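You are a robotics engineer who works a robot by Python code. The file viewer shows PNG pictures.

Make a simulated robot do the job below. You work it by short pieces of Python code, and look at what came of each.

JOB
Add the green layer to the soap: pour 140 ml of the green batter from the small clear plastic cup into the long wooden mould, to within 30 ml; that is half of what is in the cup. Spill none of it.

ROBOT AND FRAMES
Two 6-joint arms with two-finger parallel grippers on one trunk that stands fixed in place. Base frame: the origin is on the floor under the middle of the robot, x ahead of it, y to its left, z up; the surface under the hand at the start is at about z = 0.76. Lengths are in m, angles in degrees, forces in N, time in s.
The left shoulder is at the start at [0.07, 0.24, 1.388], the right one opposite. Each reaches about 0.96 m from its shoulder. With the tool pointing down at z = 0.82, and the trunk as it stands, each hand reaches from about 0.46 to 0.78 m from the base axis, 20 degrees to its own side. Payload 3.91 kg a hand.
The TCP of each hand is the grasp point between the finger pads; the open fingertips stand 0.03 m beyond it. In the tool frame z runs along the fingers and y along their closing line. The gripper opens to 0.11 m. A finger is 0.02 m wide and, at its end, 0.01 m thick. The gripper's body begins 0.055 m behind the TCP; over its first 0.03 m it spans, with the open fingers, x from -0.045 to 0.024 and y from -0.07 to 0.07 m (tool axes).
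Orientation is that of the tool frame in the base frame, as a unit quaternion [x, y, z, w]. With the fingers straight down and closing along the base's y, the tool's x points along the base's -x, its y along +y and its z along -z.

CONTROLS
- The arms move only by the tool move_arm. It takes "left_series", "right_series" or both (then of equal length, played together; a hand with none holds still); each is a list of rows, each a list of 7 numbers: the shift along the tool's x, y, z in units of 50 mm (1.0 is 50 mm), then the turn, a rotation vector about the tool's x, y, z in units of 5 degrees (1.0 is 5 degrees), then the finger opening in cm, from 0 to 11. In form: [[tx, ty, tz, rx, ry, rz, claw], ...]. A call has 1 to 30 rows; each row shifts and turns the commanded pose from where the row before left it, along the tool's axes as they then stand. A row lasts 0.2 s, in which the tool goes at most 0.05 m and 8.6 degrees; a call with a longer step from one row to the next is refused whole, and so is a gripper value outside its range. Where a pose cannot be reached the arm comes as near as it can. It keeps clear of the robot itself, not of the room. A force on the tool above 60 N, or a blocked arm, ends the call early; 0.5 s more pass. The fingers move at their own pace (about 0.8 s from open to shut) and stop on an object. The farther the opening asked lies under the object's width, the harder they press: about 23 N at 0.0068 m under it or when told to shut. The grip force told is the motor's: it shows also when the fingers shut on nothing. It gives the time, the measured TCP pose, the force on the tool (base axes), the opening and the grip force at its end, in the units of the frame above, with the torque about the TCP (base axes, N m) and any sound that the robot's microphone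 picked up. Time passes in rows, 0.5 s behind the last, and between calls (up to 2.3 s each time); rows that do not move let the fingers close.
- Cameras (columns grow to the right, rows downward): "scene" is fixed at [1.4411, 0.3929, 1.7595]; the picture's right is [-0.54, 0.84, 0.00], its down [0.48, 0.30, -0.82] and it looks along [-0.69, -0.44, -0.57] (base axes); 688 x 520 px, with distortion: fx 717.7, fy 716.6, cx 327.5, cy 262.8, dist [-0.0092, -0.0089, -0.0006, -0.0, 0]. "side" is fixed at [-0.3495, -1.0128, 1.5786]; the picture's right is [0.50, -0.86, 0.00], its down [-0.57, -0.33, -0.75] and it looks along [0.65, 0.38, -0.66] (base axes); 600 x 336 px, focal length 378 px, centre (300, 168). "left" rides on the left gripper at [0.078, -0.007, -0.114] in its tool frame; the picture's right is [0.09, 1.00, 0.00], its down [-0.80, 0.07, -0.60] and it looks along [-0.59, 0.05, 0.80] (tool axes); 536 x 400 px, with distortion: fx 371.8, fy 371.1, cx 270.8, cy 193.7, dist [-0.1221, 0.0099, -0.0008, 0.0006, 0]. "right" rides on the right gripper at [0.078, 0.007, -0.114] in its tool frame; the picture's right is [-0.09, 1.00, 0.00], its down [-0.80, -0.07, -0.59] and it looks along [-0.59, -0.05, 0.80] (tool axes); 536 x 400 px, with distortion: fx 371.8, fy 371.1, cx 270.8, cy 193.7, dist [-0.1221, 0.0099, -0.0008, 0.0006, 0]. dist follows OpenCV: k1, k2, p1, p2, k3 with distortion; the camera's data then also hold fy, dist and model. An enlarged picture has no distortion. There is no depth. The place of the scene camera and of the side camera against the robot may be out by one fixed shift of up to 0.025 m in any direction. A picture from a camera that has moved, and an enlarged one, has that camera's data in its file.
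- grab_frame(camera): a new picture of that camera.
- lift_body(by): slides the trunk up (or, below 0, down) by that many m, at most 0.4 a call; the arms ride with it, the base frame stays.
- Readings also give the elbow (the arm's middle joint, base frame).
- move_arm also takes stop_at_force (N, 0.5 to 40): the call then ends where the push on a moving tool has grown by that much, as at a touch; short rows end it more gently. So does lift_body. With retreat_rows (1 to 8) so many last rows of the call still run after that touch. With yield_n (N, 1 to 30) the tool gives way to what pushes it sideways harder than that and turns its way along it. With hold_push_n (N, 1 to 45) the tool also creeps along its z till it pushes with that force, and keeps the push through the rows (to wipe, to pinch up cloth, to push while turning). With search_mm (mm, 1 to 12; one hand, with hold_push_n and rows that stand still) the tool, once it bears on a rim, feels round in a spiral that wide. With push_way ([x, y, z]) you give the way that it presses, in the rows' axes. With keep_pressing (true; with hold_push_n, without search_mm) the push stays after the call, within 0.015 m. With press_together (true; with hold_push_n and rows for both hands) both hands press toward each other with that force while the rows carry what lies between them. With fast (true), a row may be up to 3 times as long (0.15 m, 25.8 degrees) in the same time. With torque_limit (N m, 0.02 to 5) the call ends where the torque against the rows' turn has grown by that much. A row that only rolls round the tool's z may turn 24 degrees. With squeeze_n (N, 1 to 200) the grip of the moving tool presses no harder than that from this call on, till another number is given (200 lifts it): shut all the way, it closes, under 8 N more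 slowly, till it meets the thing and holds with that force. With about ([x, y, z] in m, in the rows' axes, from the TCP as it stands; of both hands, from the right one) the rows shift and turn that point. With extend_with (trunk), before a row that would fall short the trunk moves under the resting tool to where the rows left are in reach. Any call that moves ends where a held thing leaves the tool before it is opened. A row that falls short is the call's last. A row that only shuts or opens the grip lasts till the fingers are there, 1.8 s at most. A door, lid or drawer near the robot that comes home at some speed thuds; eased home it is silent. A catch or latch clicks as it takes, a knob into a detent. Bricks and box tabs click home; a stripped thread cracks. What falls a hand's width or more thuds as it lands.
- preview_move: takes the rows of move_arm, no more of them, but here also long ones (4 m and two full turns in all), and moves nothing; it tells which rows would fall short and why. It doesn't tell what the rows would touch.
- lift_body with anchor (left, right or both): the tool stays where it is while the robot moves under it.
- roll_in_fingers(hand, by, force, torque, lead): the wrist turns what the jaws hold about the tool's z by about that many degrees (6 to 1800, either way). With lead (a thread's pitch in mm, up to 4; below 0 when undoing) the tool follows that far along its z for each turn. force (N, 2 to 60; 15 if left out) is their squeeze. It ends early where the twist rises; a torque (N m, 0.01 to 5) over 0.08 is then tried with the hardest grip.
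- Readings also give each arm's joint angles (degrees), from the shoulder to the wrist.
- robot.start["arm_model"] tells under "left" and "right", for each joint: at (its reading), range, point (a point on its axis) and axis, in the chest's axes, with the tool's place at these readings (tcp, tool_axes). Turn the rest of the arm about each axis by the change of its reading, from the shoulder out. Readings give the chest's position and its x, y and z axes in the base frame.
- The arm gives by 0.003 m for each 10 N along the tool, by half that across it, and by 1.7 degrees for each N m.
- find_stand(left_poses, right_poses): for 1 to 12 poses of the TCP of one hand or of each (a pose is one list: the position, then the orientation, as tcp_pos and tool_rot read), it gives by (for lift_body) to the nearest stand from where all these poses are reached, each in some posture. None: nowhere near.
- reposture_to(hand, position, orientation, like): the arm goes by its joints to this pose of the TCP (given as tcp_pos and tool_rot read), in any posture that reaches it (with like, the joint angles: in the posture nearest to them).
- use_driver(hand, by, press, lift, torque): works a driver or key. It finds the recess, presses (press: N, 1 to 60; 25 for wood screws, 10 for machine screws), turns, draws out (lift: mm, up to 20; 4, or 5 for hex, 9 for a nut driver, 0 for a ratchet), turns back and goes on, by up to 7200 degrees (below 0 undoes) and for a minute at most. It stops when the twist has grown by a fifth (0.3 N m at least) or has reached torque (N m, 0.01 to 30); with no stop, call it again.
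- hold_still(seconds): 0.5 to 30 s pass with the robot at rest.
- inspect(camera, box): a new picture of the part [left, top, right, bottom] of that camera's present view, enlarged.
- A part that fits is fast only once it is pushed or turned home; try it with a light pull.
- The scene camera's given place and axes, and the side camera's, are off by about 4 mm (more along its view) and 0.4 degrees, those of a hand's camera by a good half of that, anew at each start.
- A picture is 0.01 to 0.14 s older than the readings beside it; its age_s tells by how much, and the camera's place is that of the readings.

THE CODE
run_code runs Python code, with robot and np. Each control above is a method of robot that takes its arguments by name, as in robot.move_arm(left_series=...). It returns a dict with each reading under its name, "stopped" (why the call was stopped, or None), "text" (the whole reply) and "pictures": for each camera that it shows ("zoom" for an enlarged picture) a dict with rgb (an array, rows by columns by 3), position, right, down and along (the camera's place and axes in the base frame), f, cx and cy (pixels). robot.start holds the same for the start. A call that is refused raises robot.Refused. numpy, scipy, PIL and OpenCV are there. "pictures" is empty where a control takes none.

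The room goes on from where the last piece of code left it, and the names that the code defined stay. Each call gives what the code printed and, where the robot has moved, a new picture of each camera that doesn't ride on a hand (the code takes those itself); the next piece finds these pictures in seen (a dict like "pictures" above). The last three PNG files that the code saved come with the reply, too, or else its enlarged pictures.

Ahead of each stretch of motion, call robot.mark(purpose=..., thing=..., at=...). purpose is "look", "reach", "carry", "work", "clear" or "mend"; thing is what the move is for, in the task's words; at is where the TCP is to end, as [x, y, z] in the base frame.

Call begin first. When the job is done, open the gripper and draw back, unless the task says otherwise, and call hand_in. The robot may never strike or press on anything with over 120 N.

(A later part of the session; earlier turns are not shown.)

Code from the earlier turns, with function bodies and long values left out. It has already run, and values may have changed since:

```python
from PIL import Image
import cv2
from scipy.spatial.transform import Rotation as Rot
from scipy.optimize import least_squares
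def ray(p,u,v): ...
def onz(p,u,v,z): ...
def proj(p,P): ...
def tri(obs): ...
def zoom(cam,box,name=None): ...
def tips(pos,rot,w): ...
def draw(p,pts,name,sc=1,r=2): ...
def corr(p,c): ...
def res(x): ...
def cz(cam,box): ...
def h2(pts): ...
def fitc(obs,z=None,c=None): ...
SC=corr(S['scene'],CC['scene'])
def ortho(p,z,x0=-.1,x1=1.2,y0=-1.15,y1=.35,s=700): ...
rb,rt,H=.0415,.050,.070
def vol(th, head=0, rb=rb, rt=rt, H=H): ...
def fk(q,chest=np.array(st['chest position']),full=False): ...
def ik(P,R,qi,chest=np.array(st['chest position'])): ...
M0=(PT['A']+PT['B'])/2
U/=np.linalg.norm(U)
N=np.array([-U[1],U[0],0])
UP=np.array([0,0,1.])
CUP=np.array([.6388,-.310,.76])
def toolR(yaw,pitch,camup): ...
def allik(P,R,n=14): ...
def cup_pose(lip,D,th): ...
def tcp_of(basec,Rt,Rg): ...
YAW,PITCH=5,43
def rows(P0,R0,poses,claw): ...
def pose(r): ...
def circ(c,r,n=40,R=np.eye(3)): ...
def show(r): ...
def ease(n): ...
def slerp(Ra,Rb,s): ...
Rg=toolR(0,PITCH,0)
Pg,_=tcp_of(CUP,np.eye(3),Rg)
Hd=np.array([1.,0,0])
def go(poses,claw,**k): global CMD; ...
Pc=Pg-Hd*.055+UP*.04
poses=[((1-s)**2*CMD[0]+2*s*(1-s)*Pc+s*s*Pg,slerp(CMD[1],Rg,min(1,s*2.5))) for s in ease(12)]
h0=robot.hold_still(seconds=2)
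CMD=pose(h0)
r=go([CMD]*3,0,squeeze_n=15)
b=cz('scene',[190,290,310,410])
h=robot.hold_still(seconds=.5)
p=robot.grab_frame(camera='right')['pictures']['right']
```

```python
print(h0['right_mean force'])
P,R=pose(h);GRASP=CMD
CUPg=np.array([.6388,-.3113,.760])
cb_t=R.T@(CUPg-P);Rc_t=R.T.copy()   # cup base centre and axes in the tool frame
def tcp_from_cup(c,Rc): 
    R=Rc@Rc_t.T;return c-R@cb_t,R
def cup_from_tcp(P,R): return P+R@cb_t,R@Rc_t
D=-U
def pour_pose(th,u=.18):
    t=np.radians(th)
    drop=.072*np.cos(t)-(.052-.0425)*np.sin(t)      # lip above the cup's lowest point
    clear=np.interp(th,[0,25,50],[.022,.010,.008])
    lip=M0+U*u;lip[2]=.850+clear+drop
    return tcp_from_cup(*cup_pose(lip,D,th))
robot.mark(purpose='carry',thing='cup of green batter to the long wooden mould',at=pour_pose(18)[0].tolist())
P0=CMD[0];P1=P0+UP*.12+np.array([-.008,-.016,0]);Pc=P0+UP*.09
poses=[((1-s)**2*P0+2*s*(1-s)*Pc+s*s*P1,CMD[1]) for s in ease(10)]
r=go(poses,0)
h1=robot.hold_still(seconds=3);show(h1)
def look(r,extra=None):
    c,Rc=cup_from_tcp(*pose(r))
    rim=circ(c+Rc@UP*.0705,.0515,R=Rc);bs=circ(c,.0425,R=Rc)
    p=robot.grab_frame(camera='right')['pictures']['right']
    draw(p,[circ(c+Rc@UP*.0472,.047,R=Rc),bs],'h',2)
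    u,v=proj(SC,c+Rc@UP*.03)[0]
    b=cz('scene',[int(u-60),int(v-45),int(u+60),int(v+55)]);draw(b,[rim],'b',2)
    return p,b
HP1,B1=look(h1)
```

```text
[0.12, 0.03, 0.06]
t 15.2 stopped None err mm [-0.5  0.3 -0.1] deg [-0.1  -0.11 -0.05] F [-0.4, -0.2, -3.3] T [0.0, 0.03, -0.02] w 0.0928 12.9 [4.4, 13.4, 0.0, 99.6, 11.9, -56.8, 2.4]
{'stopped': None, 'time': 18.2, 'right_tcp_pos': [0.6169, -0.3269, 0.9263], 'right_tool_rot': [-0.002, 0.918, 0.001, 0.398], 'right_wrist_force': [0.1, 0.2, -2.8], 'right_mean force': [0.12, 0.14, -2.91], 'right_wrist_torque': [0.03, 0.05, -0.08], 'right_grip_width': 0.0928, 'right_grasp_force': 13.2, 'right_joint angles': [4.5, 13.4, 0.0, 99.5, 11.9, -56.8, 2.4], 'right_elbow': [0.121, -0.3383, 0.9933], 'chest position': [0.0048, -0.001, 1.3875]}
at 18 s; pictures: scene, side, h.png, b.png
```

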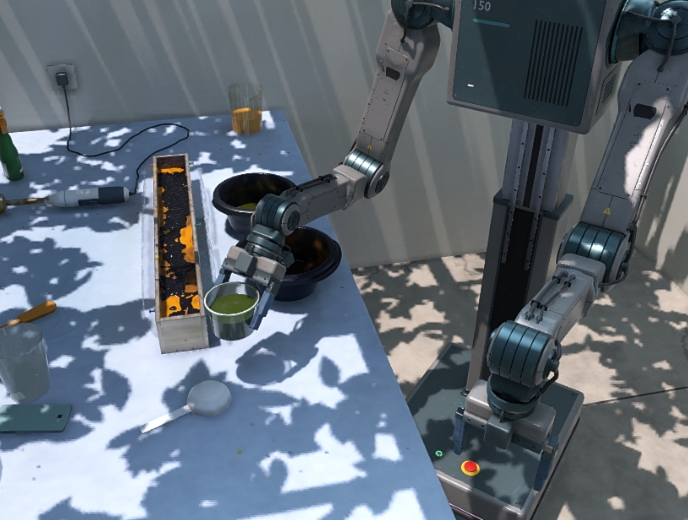

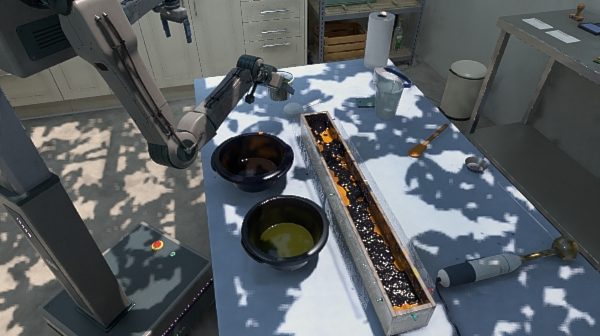

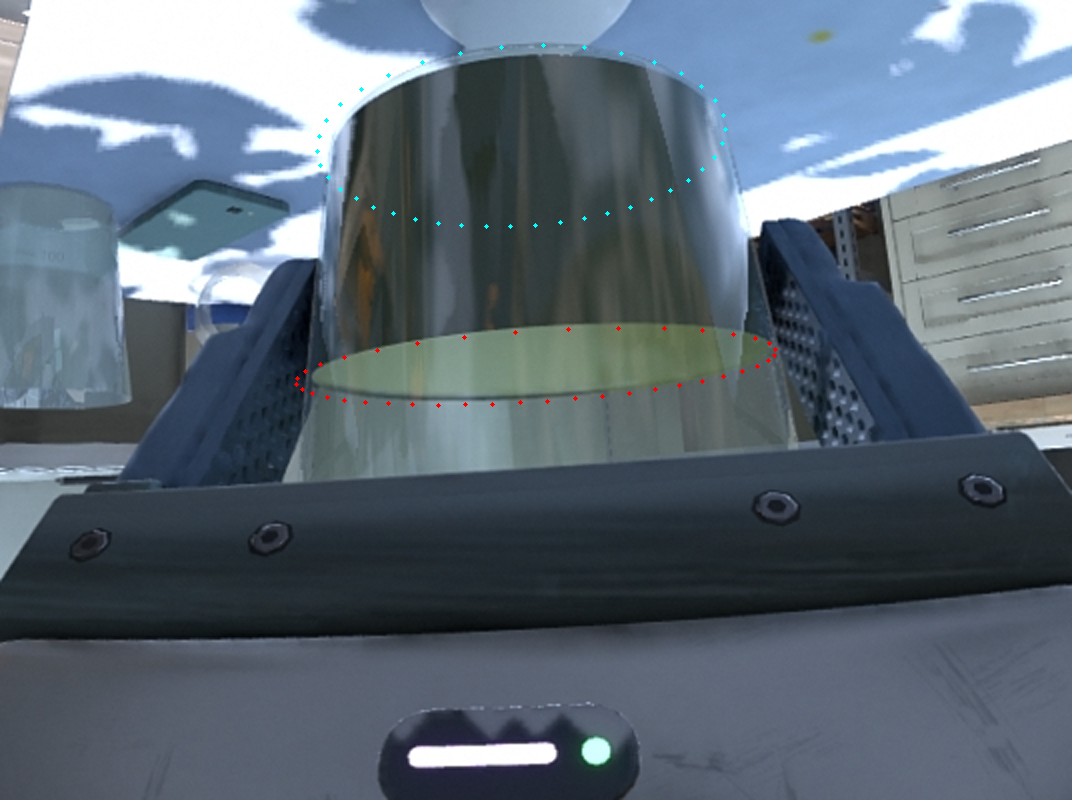

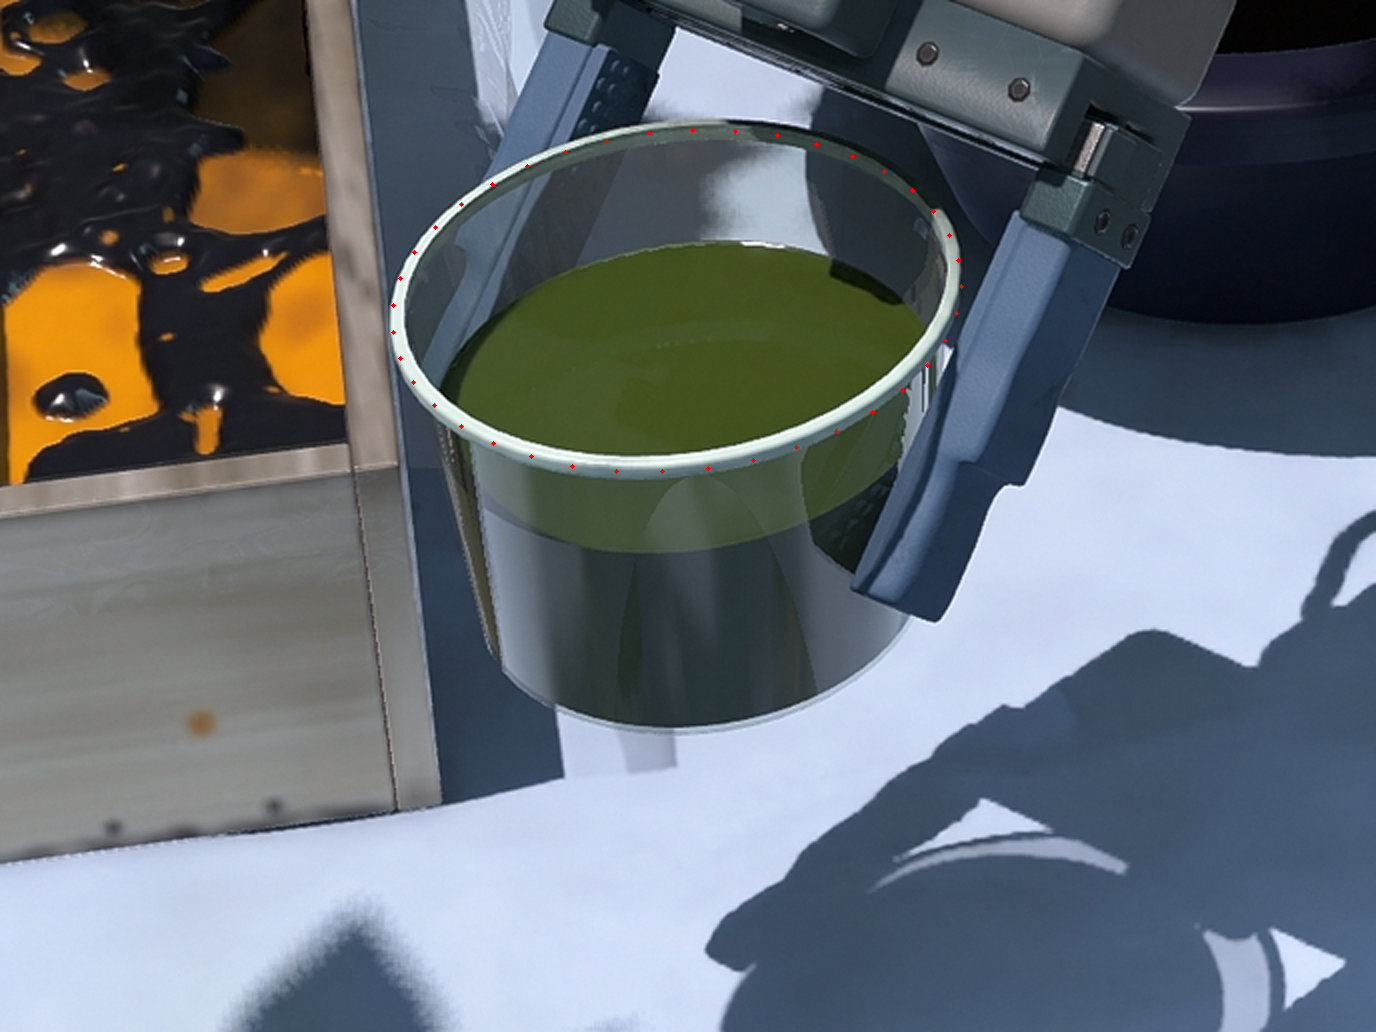

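```python
HC1=zoom('right',[130,10,430,240]);POSE1=pose(h1)
LIFT=CMD
def mj(n):
    s=np.arange(1,n+1)/n;return s**3*(10-15*s+6*s*s)
def sm(x): x=np.clip(x,0,1);return x*x*(3-2*x)
n=24;poses=[]
Pz,Rz=pour_pose(0)
for i in range(1,n+1):
    a=sm(i/18);th=20*sm((i-11)/13)
    P,R=pour_pose(th)
    poses.append((P+(LIFT[0]-Pz)*(1-a),slerp(LIFT[1]@Rz.T,np.eye(3),a)@R))
print(robot.preview_move(right_series=rows(*CMD,poses+[pour_pose(t) for t in(30,40,50,58)],0))['text'])
r=go(poses,0)
h2_=robot.hold_still(seconds=2);show(h2_)
HP2,B2=look(h2_)
c,Rc=cup_from_tcp(*pose(h2_));a=cz('side',[280,80,400,190]);draw(a,[circ(c+Rc@UP*.0705,.0515,R=Rc),circ(c,.0425,R=Rc)],'a',2)
```

```text
every row is in reach
t 24.1 stopped None err mm [-0.4  0.5 -0.9] deg [ 0.12 -0.   -0.2 ] F [-0.3, 0.4, -2.6] T [0.01, 0.0, 0.01] w 0.0928 12.7 [-23.7, 64.7, 0.0, 96.5, 39.9, -39.2, 14.2]
{'stopped': None, 'time': 26.1, 'right_tcp_pos': [0.4555, -0.6301, 0.9235], 'right_tool_rot': [-0.048, 0.954, -0.109, 0.276], 'right_wrist_force': [-0.2, 0.6, -3.5], 'right_mean force': [0.07, 0.11, -2.78], 'right_wrist_torque': [-0.01, 0.03, -0.04], 'right_grip_width': 0.0928, 'right_grasp_force': 13.2, 'right_joint angles': [-23.8, 64.8, 0.0, 96.5, 39.9, -39.1, 14.3], 'right_elbow': [0.0173, -0.6107, 1.2192], 'chest position': [0.0046, -0.0032, 1.3873]}
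at 26 s; pictures: scene, side, h.png, b.png, a.png
```

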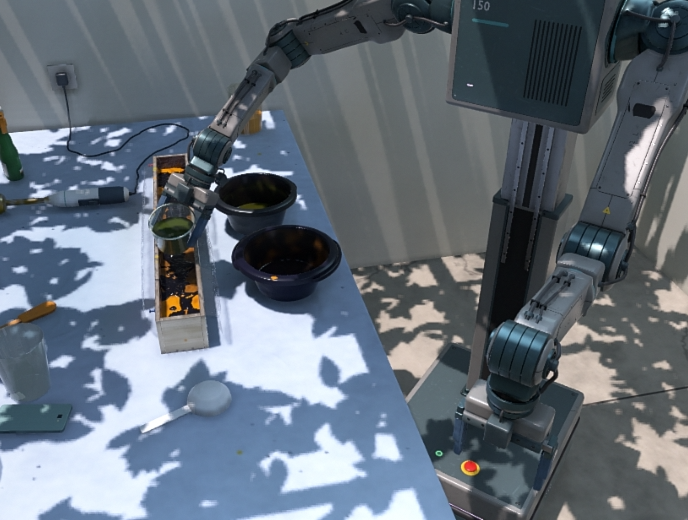

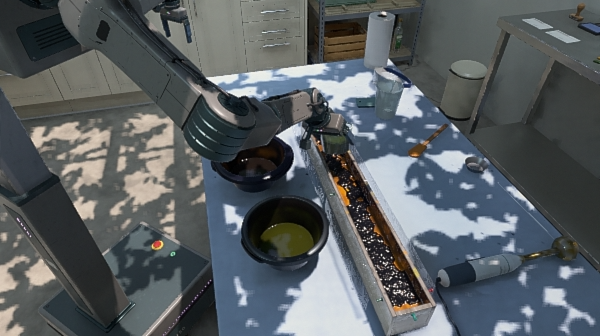

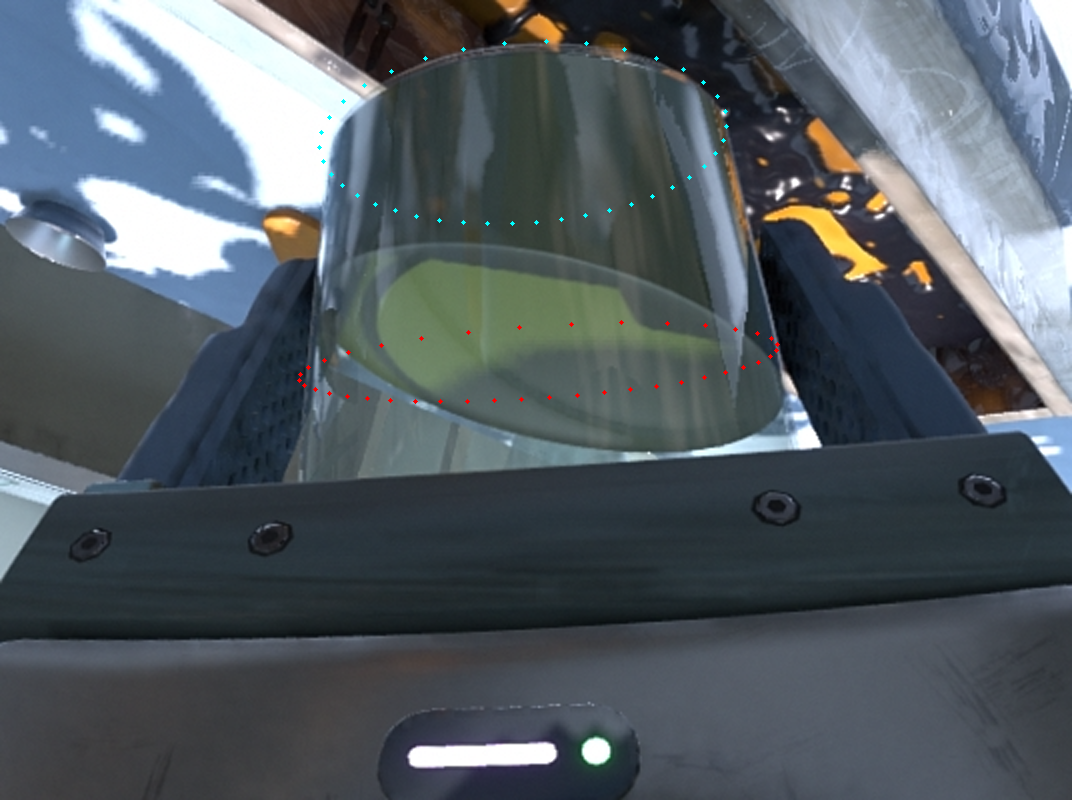

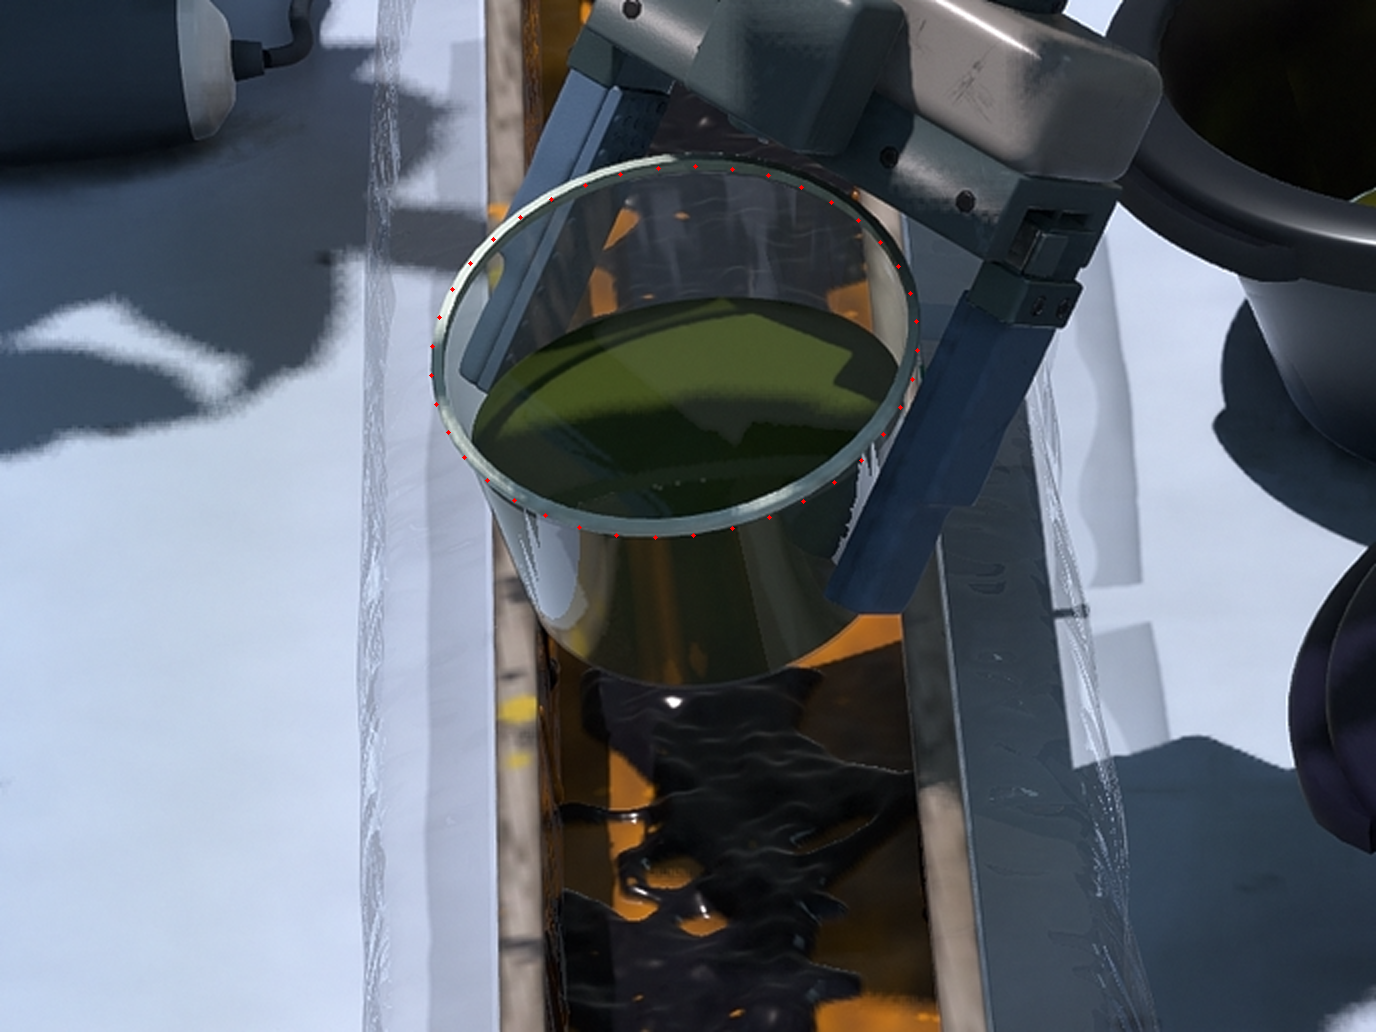

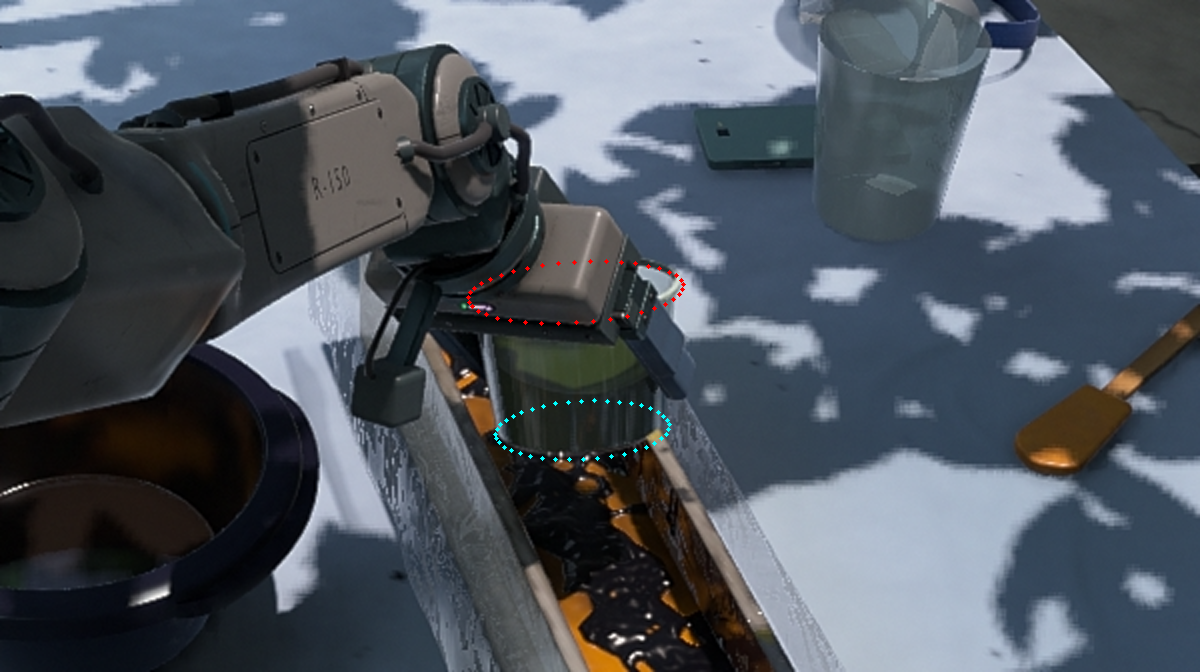

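```python
HC2=zoom('right',[130,10,430,240]);POSE2=pose(h2_)
robot.mark(purpose='work',thing='pour 140 ml of green batter into the long wooden mould',at=pour_pose(46)[0].tolist())
r=go([pour_pose(20+24*s) for s in ease(20)],0)
ims=[cz('scene',[120,190,240,320])]
for i in range(2):
    h=robot.hold_still(seconds=1.5);print(h['time'],h['right_mean force']);ims.append(cz('scene',[120,190,240,320]))
Image.fromarray(np.hstack([x['rgb'][:,150:550] for x in ims])).save('seq.png')
HP3,B3=look(h)
```

```text
t 30.2 stopped None err mm [ 0.   1.7 -0.1] deg [ 0.21 -0.09 -0.1 ] F [0.0, 0.1, -3.1] T [0.02, -0.02, 0.03] w 0.0928 13.2 [-10.3, 52.8, 0.0, 98.0, 22.8, -71.5, 0.2]
31.7 [-0.04, -0.14, -2.13]
33.2 [-0.19, 0.01, -1.77]
at 33 s; pictures: scene, side, seq.png, h.png, b.png
```

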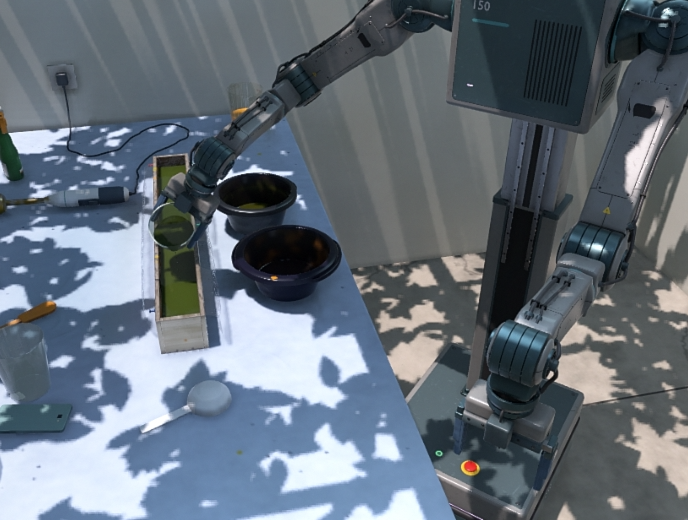

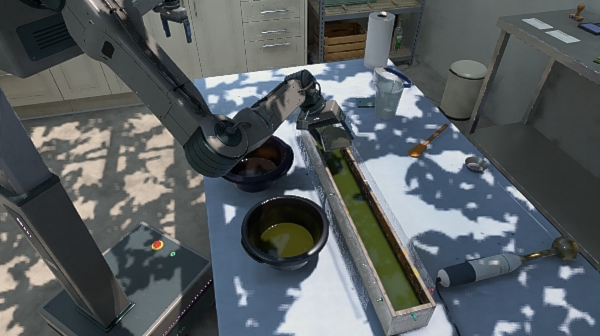

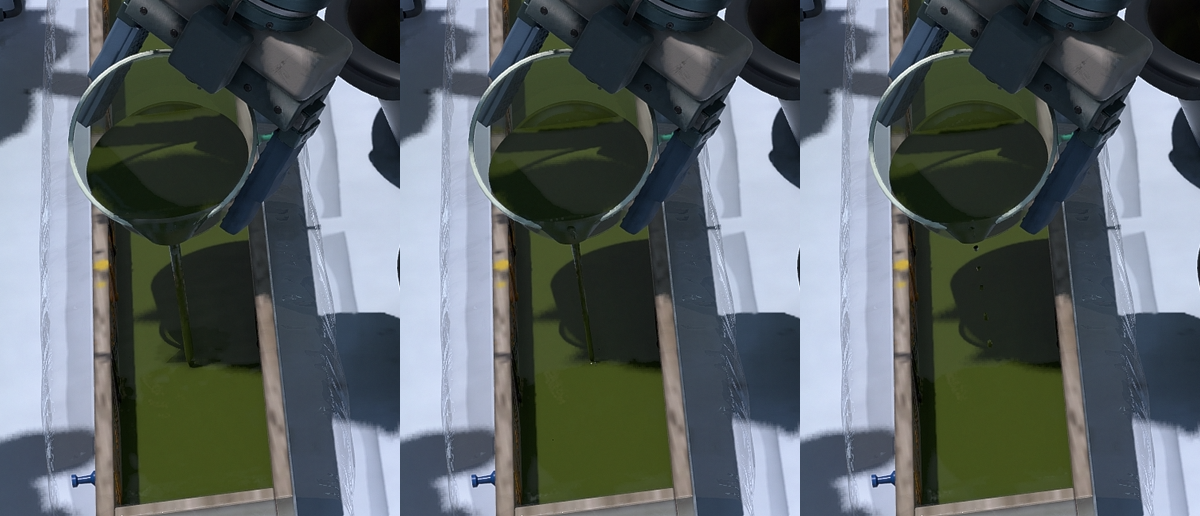

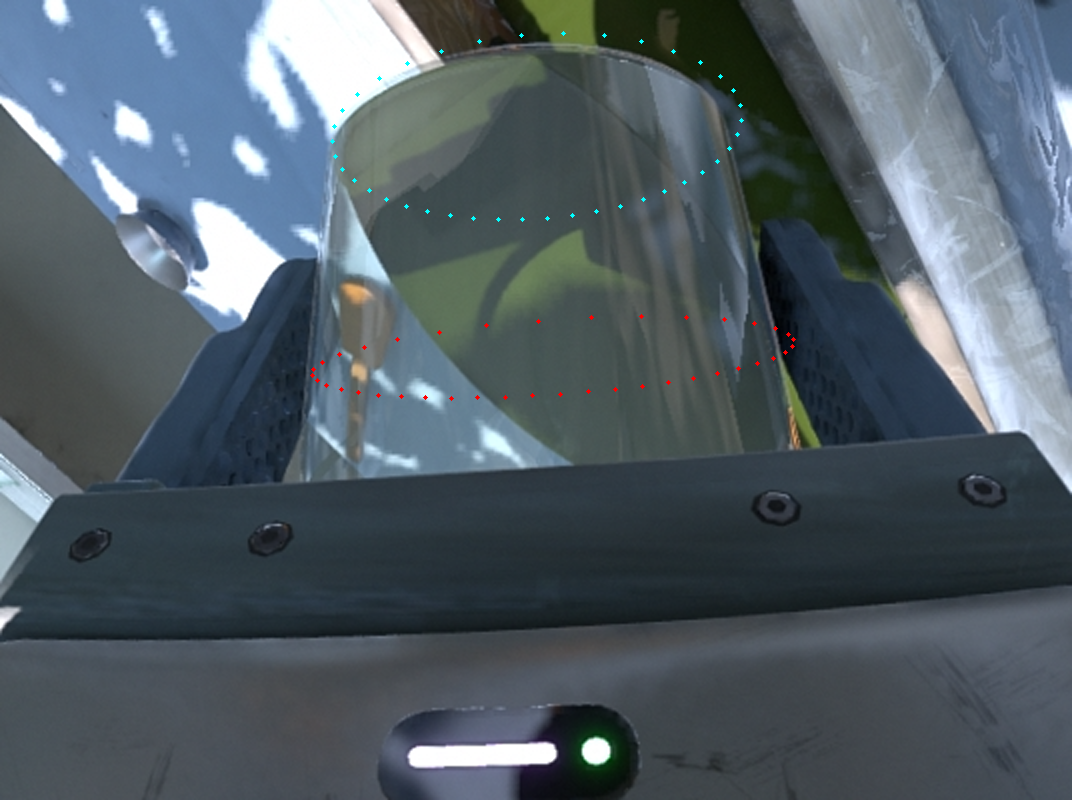

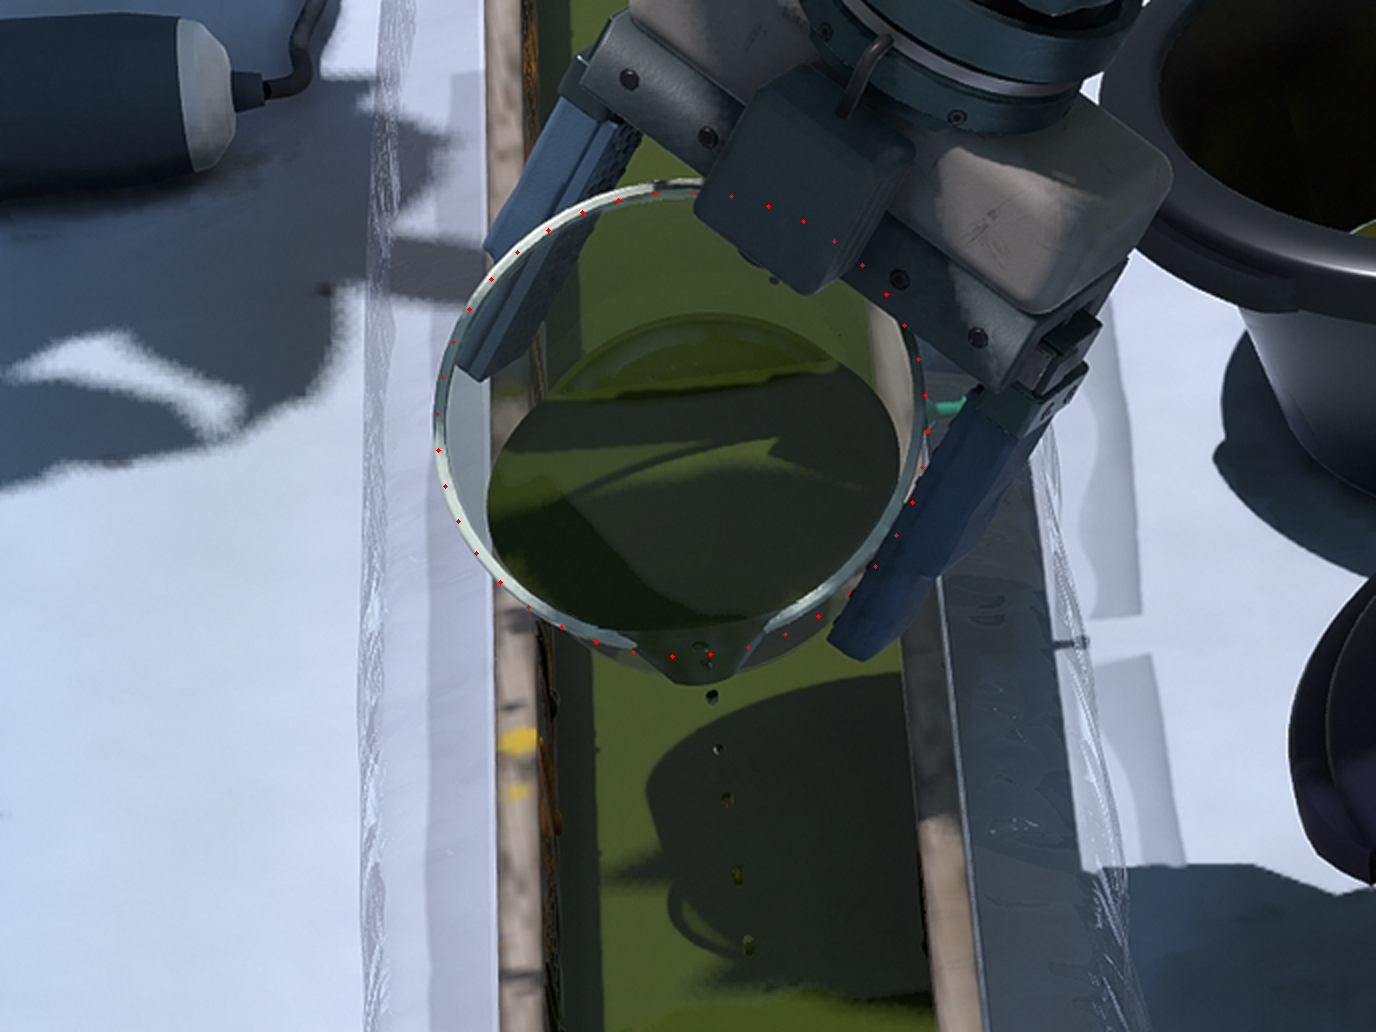

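```python
c,Rc=cup_from_tcp(*pose(h))
def onplane(p,u,v,P0,n):
    o,d=ray(p,u,v);return o+d*((P0-o)@n)/(d@n)
rimpts=h2([(440,440),(466,312),(545,226),(655,186),(920,420),(893,530),(800,612),(600,636),(500,575),(456,508),(897,320)])
rgt,dwn=B3['right'],B3['down']
def rr(x):
    cc=c+rgt*x[0]+dwn*x[1]+Rc@UP*.0705;out=[]
    for u,v in rimpts:
        q=Rc.T@(onplane(B3,u,v,cc,Rc@UP)-cc);out.append(np.hypot(q[0],q[1]/x[3])-x[2])
    return out
s=least_squares(rr,[0,0,.0515,1]);print(s.x,np.round(s.fun,4))
c2=c+rgt*s.x[0]+dwn*s.x[1]
th=np.degrees(np.arccos((Rc@UP)[2]));print('tilt',th)
lipz=(c2+Rc@(D*.05+UP*.072))[2]
for u,v in h2([(545,402),(690,388),(835,364)]):
    q=onplane(B3,u,v,c2+Rc@UP*.002,Rc@UP);l=Rc.T@(q-c2);print('chord',l@D,l@N,'head',q[2]-lipz,'vol',vol(th,q[2]-lipz))
for u,v in h2([(487,500),(505,442),(900,470),(880,405)]):
    def f(z):
        l=Rc.T@(onz(B3,u,v,z)-c2);return np.hypot(l[0],l[1]/s.x[3])-(rb+(rt-rb)*(l[2]-.002)/H)
    print([round(f(lipz+dz)*1000,1) for dz in(-.002,0,.002,.004,.006)])
h3=robot.hold_still(seconds=3);print(h3['time'],h3['right_mean force'])
HP4,B4=look(h3)
```

```text
[-0.0006 -0.0014  0.0509  0.9984] [-0.0005 -0.0003  0.0001  0.0006 -0.0003  0.0008 -0.0005  0.0003  0.0003 -0.     -0.0005]
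tilt 43.85778056165629
chord -0.025398692318944368 0.0319401442672898 head 0.0017693585914790866 vol 161.5470475641457
chord -0.025126299533136998 7.84143055783415e-05 head 0.0015784856074849696 vol 160.06017550105722
chord -0.02716707869454925 -0.032234418975716154 head 0.002990311357938924 vol 171.14702737470955
[np.float64(1.4), np.float64(0.7), np.float64(0.1), np.float64(-0.6), np.float64(-1.2)]
[np.float64(2.4), np.float64(1.4), np.float64(0.3), np.float64(-0.7), np.float64(-1.7)]
[np.float64(0.1), np.float64(-0.2), np.float64(-0.4), np.float64(-0.7), np.float64(-0.9)]
[np.float64(1.9), np.float64(1.1), np.float64(0.4), np.float64(-0.3), np.float64(-1.0)]
36.2 [-0.02, -0.17, -1.86]
at 37 s; pictures: scene, side, h.png, b.png
```

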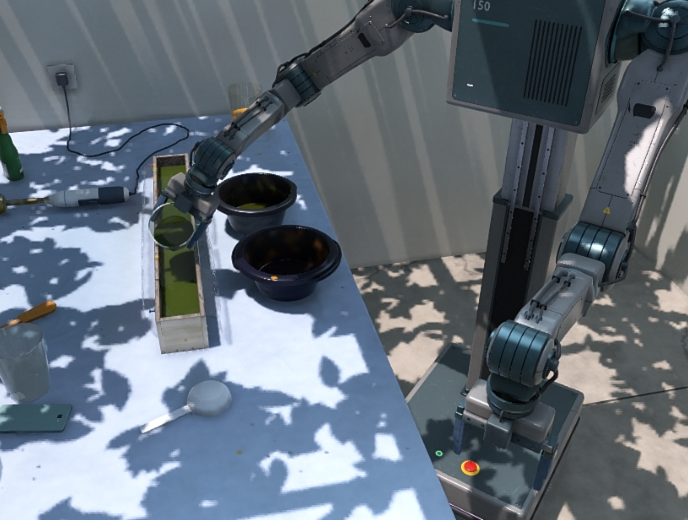

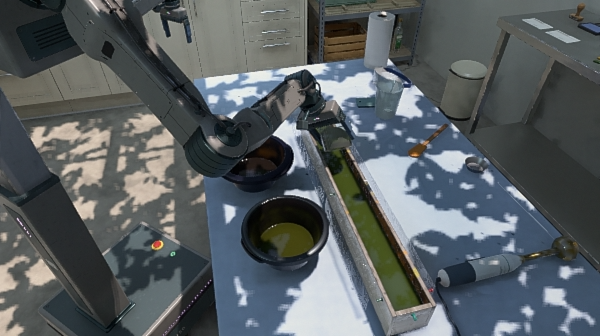

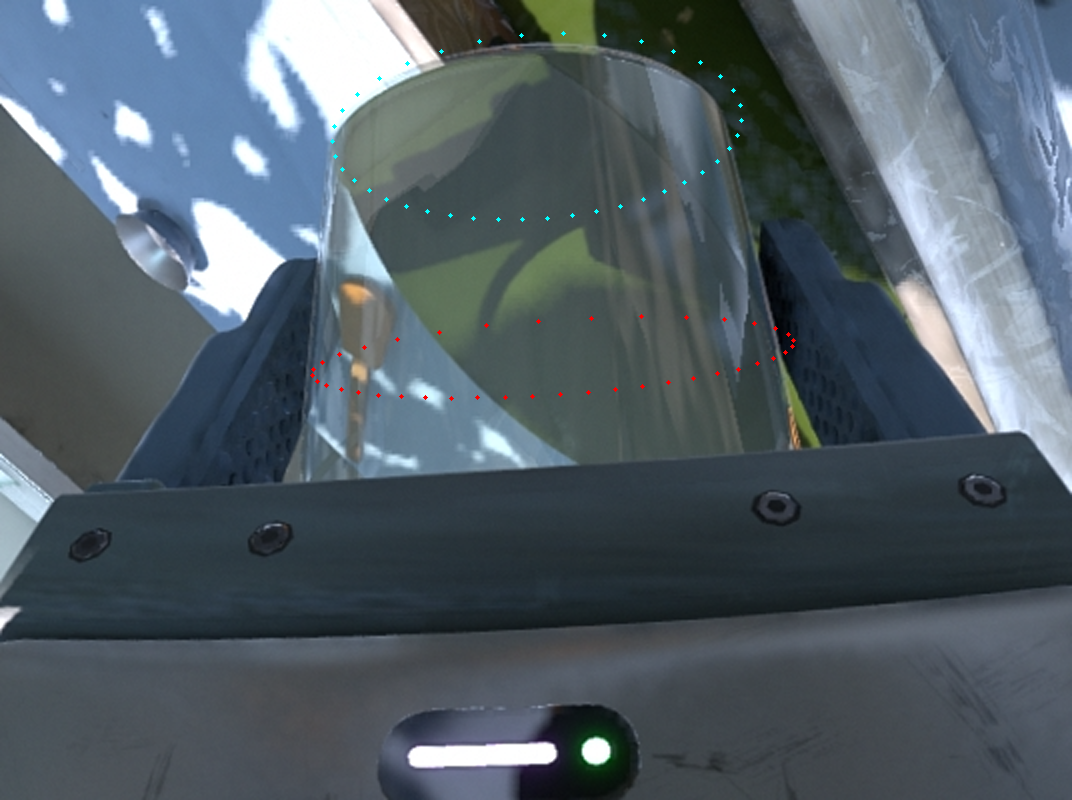

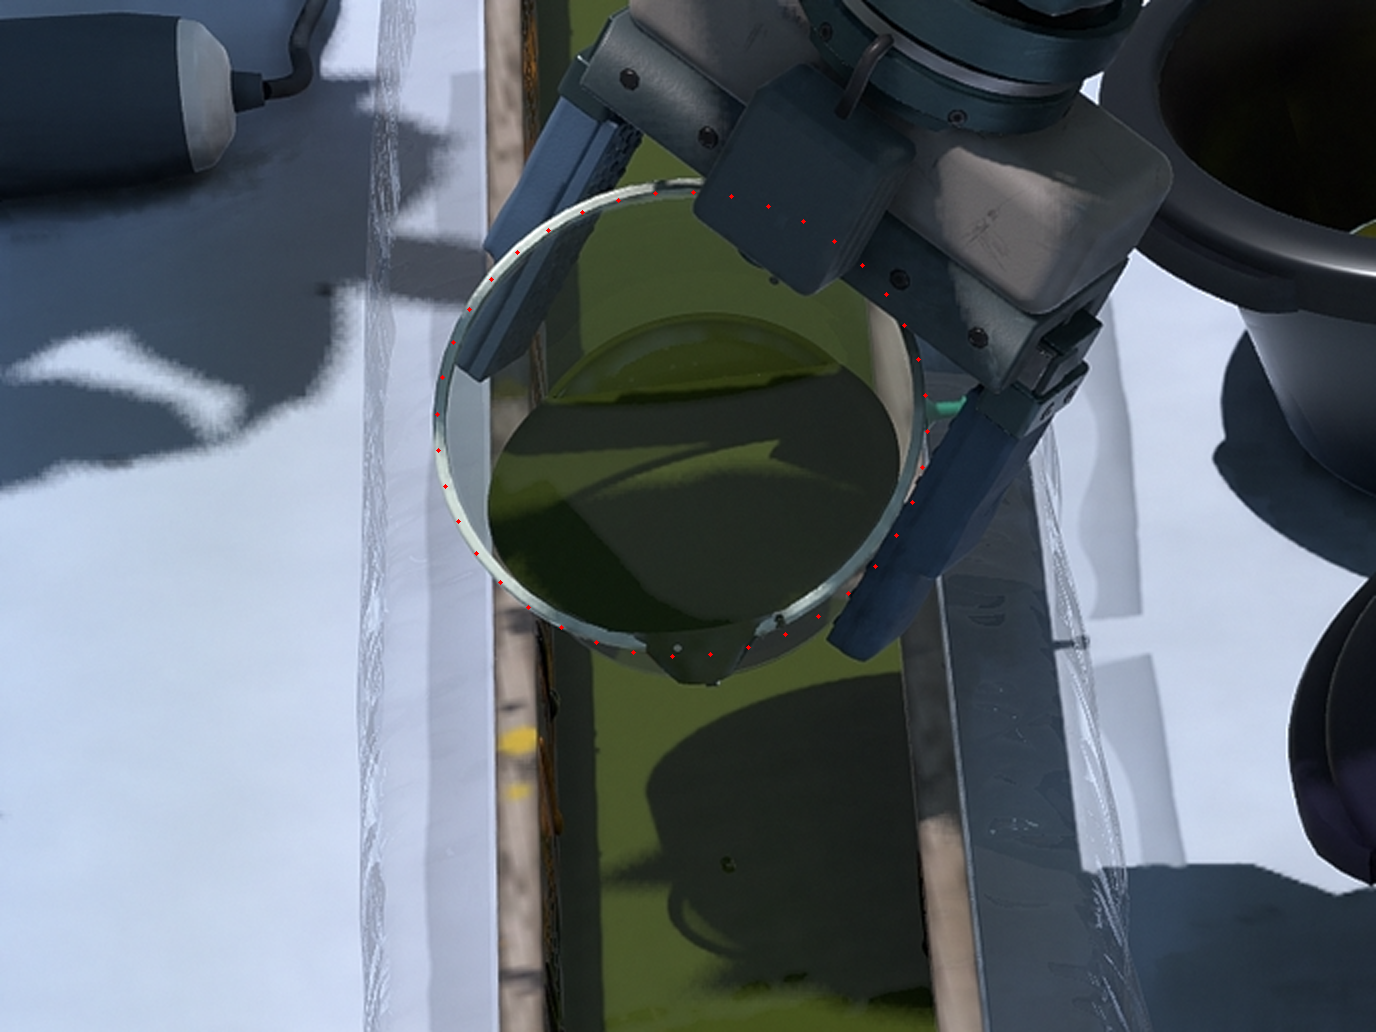

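```python
robot.mark(purpose='work',thing='pour 140 ml of green batter into the long wooden mould',at=pour_pose(48)[0].tolist())
r=go([pour_pose(44+4*s) for s in ease(5)],0)
h=robot.hold_still(seconds=2);print(h['time'],h['right_mean force'])
h=robot.hold_still(seconds=2);print(h['time'],h['right_mean force'])
HP5,B5=look(h)
```

```text
t 37.9 stopped None err mm [-0.2  1.  -0.5] deg [ 0.28 -0.02 -0.1 ] F [-0.1, 0.8, -2.1] T [0.02, -0.01, 0.02] w 0.0928 12.7 [-8.1, 50.2, 0.0, 97.7, 19.1, -76.1, -2.9]
40.0 [0.07, -0.04, -1.79]
42.0 [-0.05, -0.13, -1.54]
at 43 s; pictures: scene, side, h.png, b.png
```

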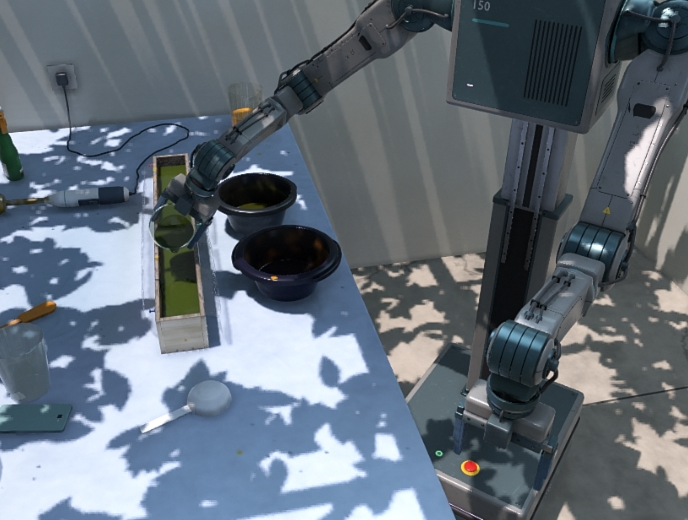

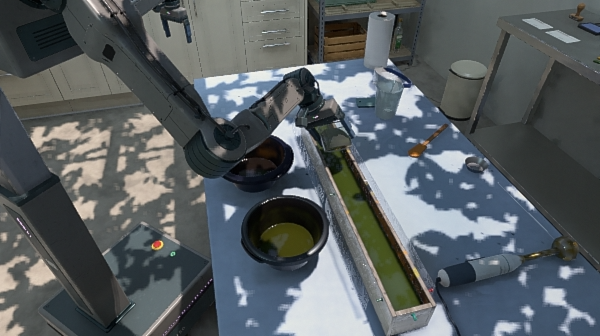

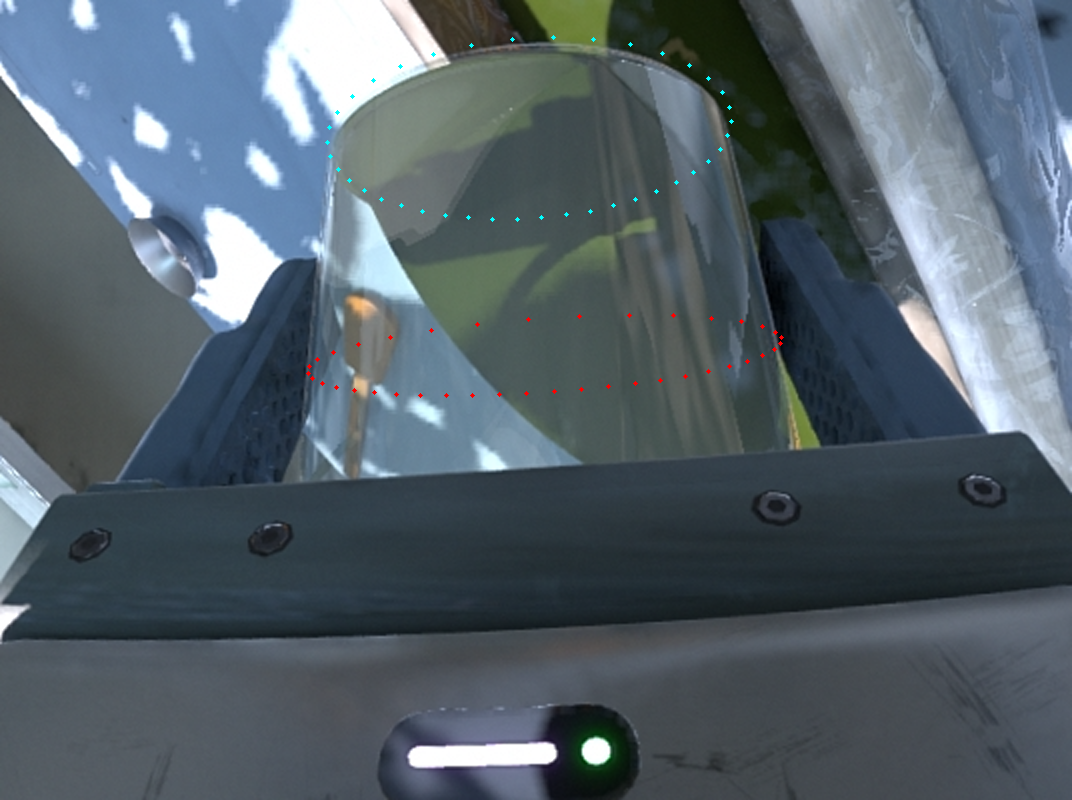

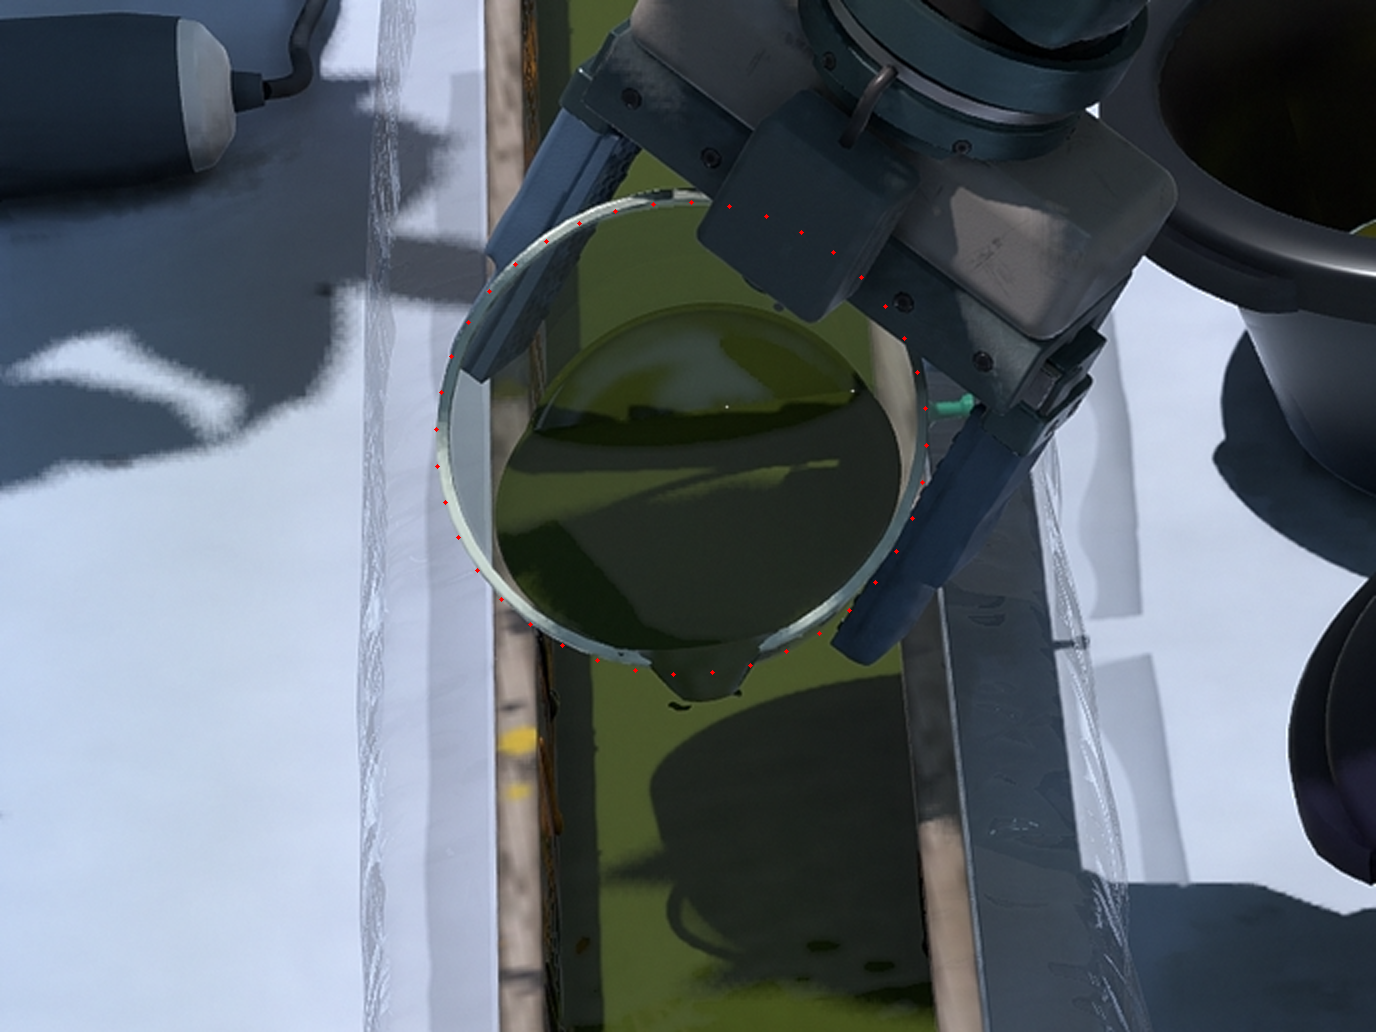

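```python
robot.mark(purpose='work',thing='end the pour: right the cup over the long wooden mould',at=pour_pose(0)[0].tolist())
r=go([pour_pose(48*(1-s)) for s in ease(12)],0)
h=robot.hold_still(seconds=3);print(h['time'],h['right_mean force'])
HP6,B6=look(h)
HC6=zoom('right',[130,10,430,240])
Image.fromarray(np.hstack([cv2.resize(x['rgb'],None,fx=1.5,fy=1.5,interpolation=cv2.INTER_CUBIC) for x in(HC1,HC6)])).save('cmp.png')
```

```text
t 45.5 stopped None err mm [-1.2  0.7 -0.1] deg [ 0.14  0.   -0.32] F [-0.1, -0.2, -1.6] T [0.02, 0.03, -0.01] w 0.0925 13.1 [-29.2, 65.7, 0.0, 91.3, 61.3, -14.5, 4.6]
48.5 [-0.06, 0.1, -1.6]
at 49 s; pictures: scene, side, h.png, b.png, cmp.png
```

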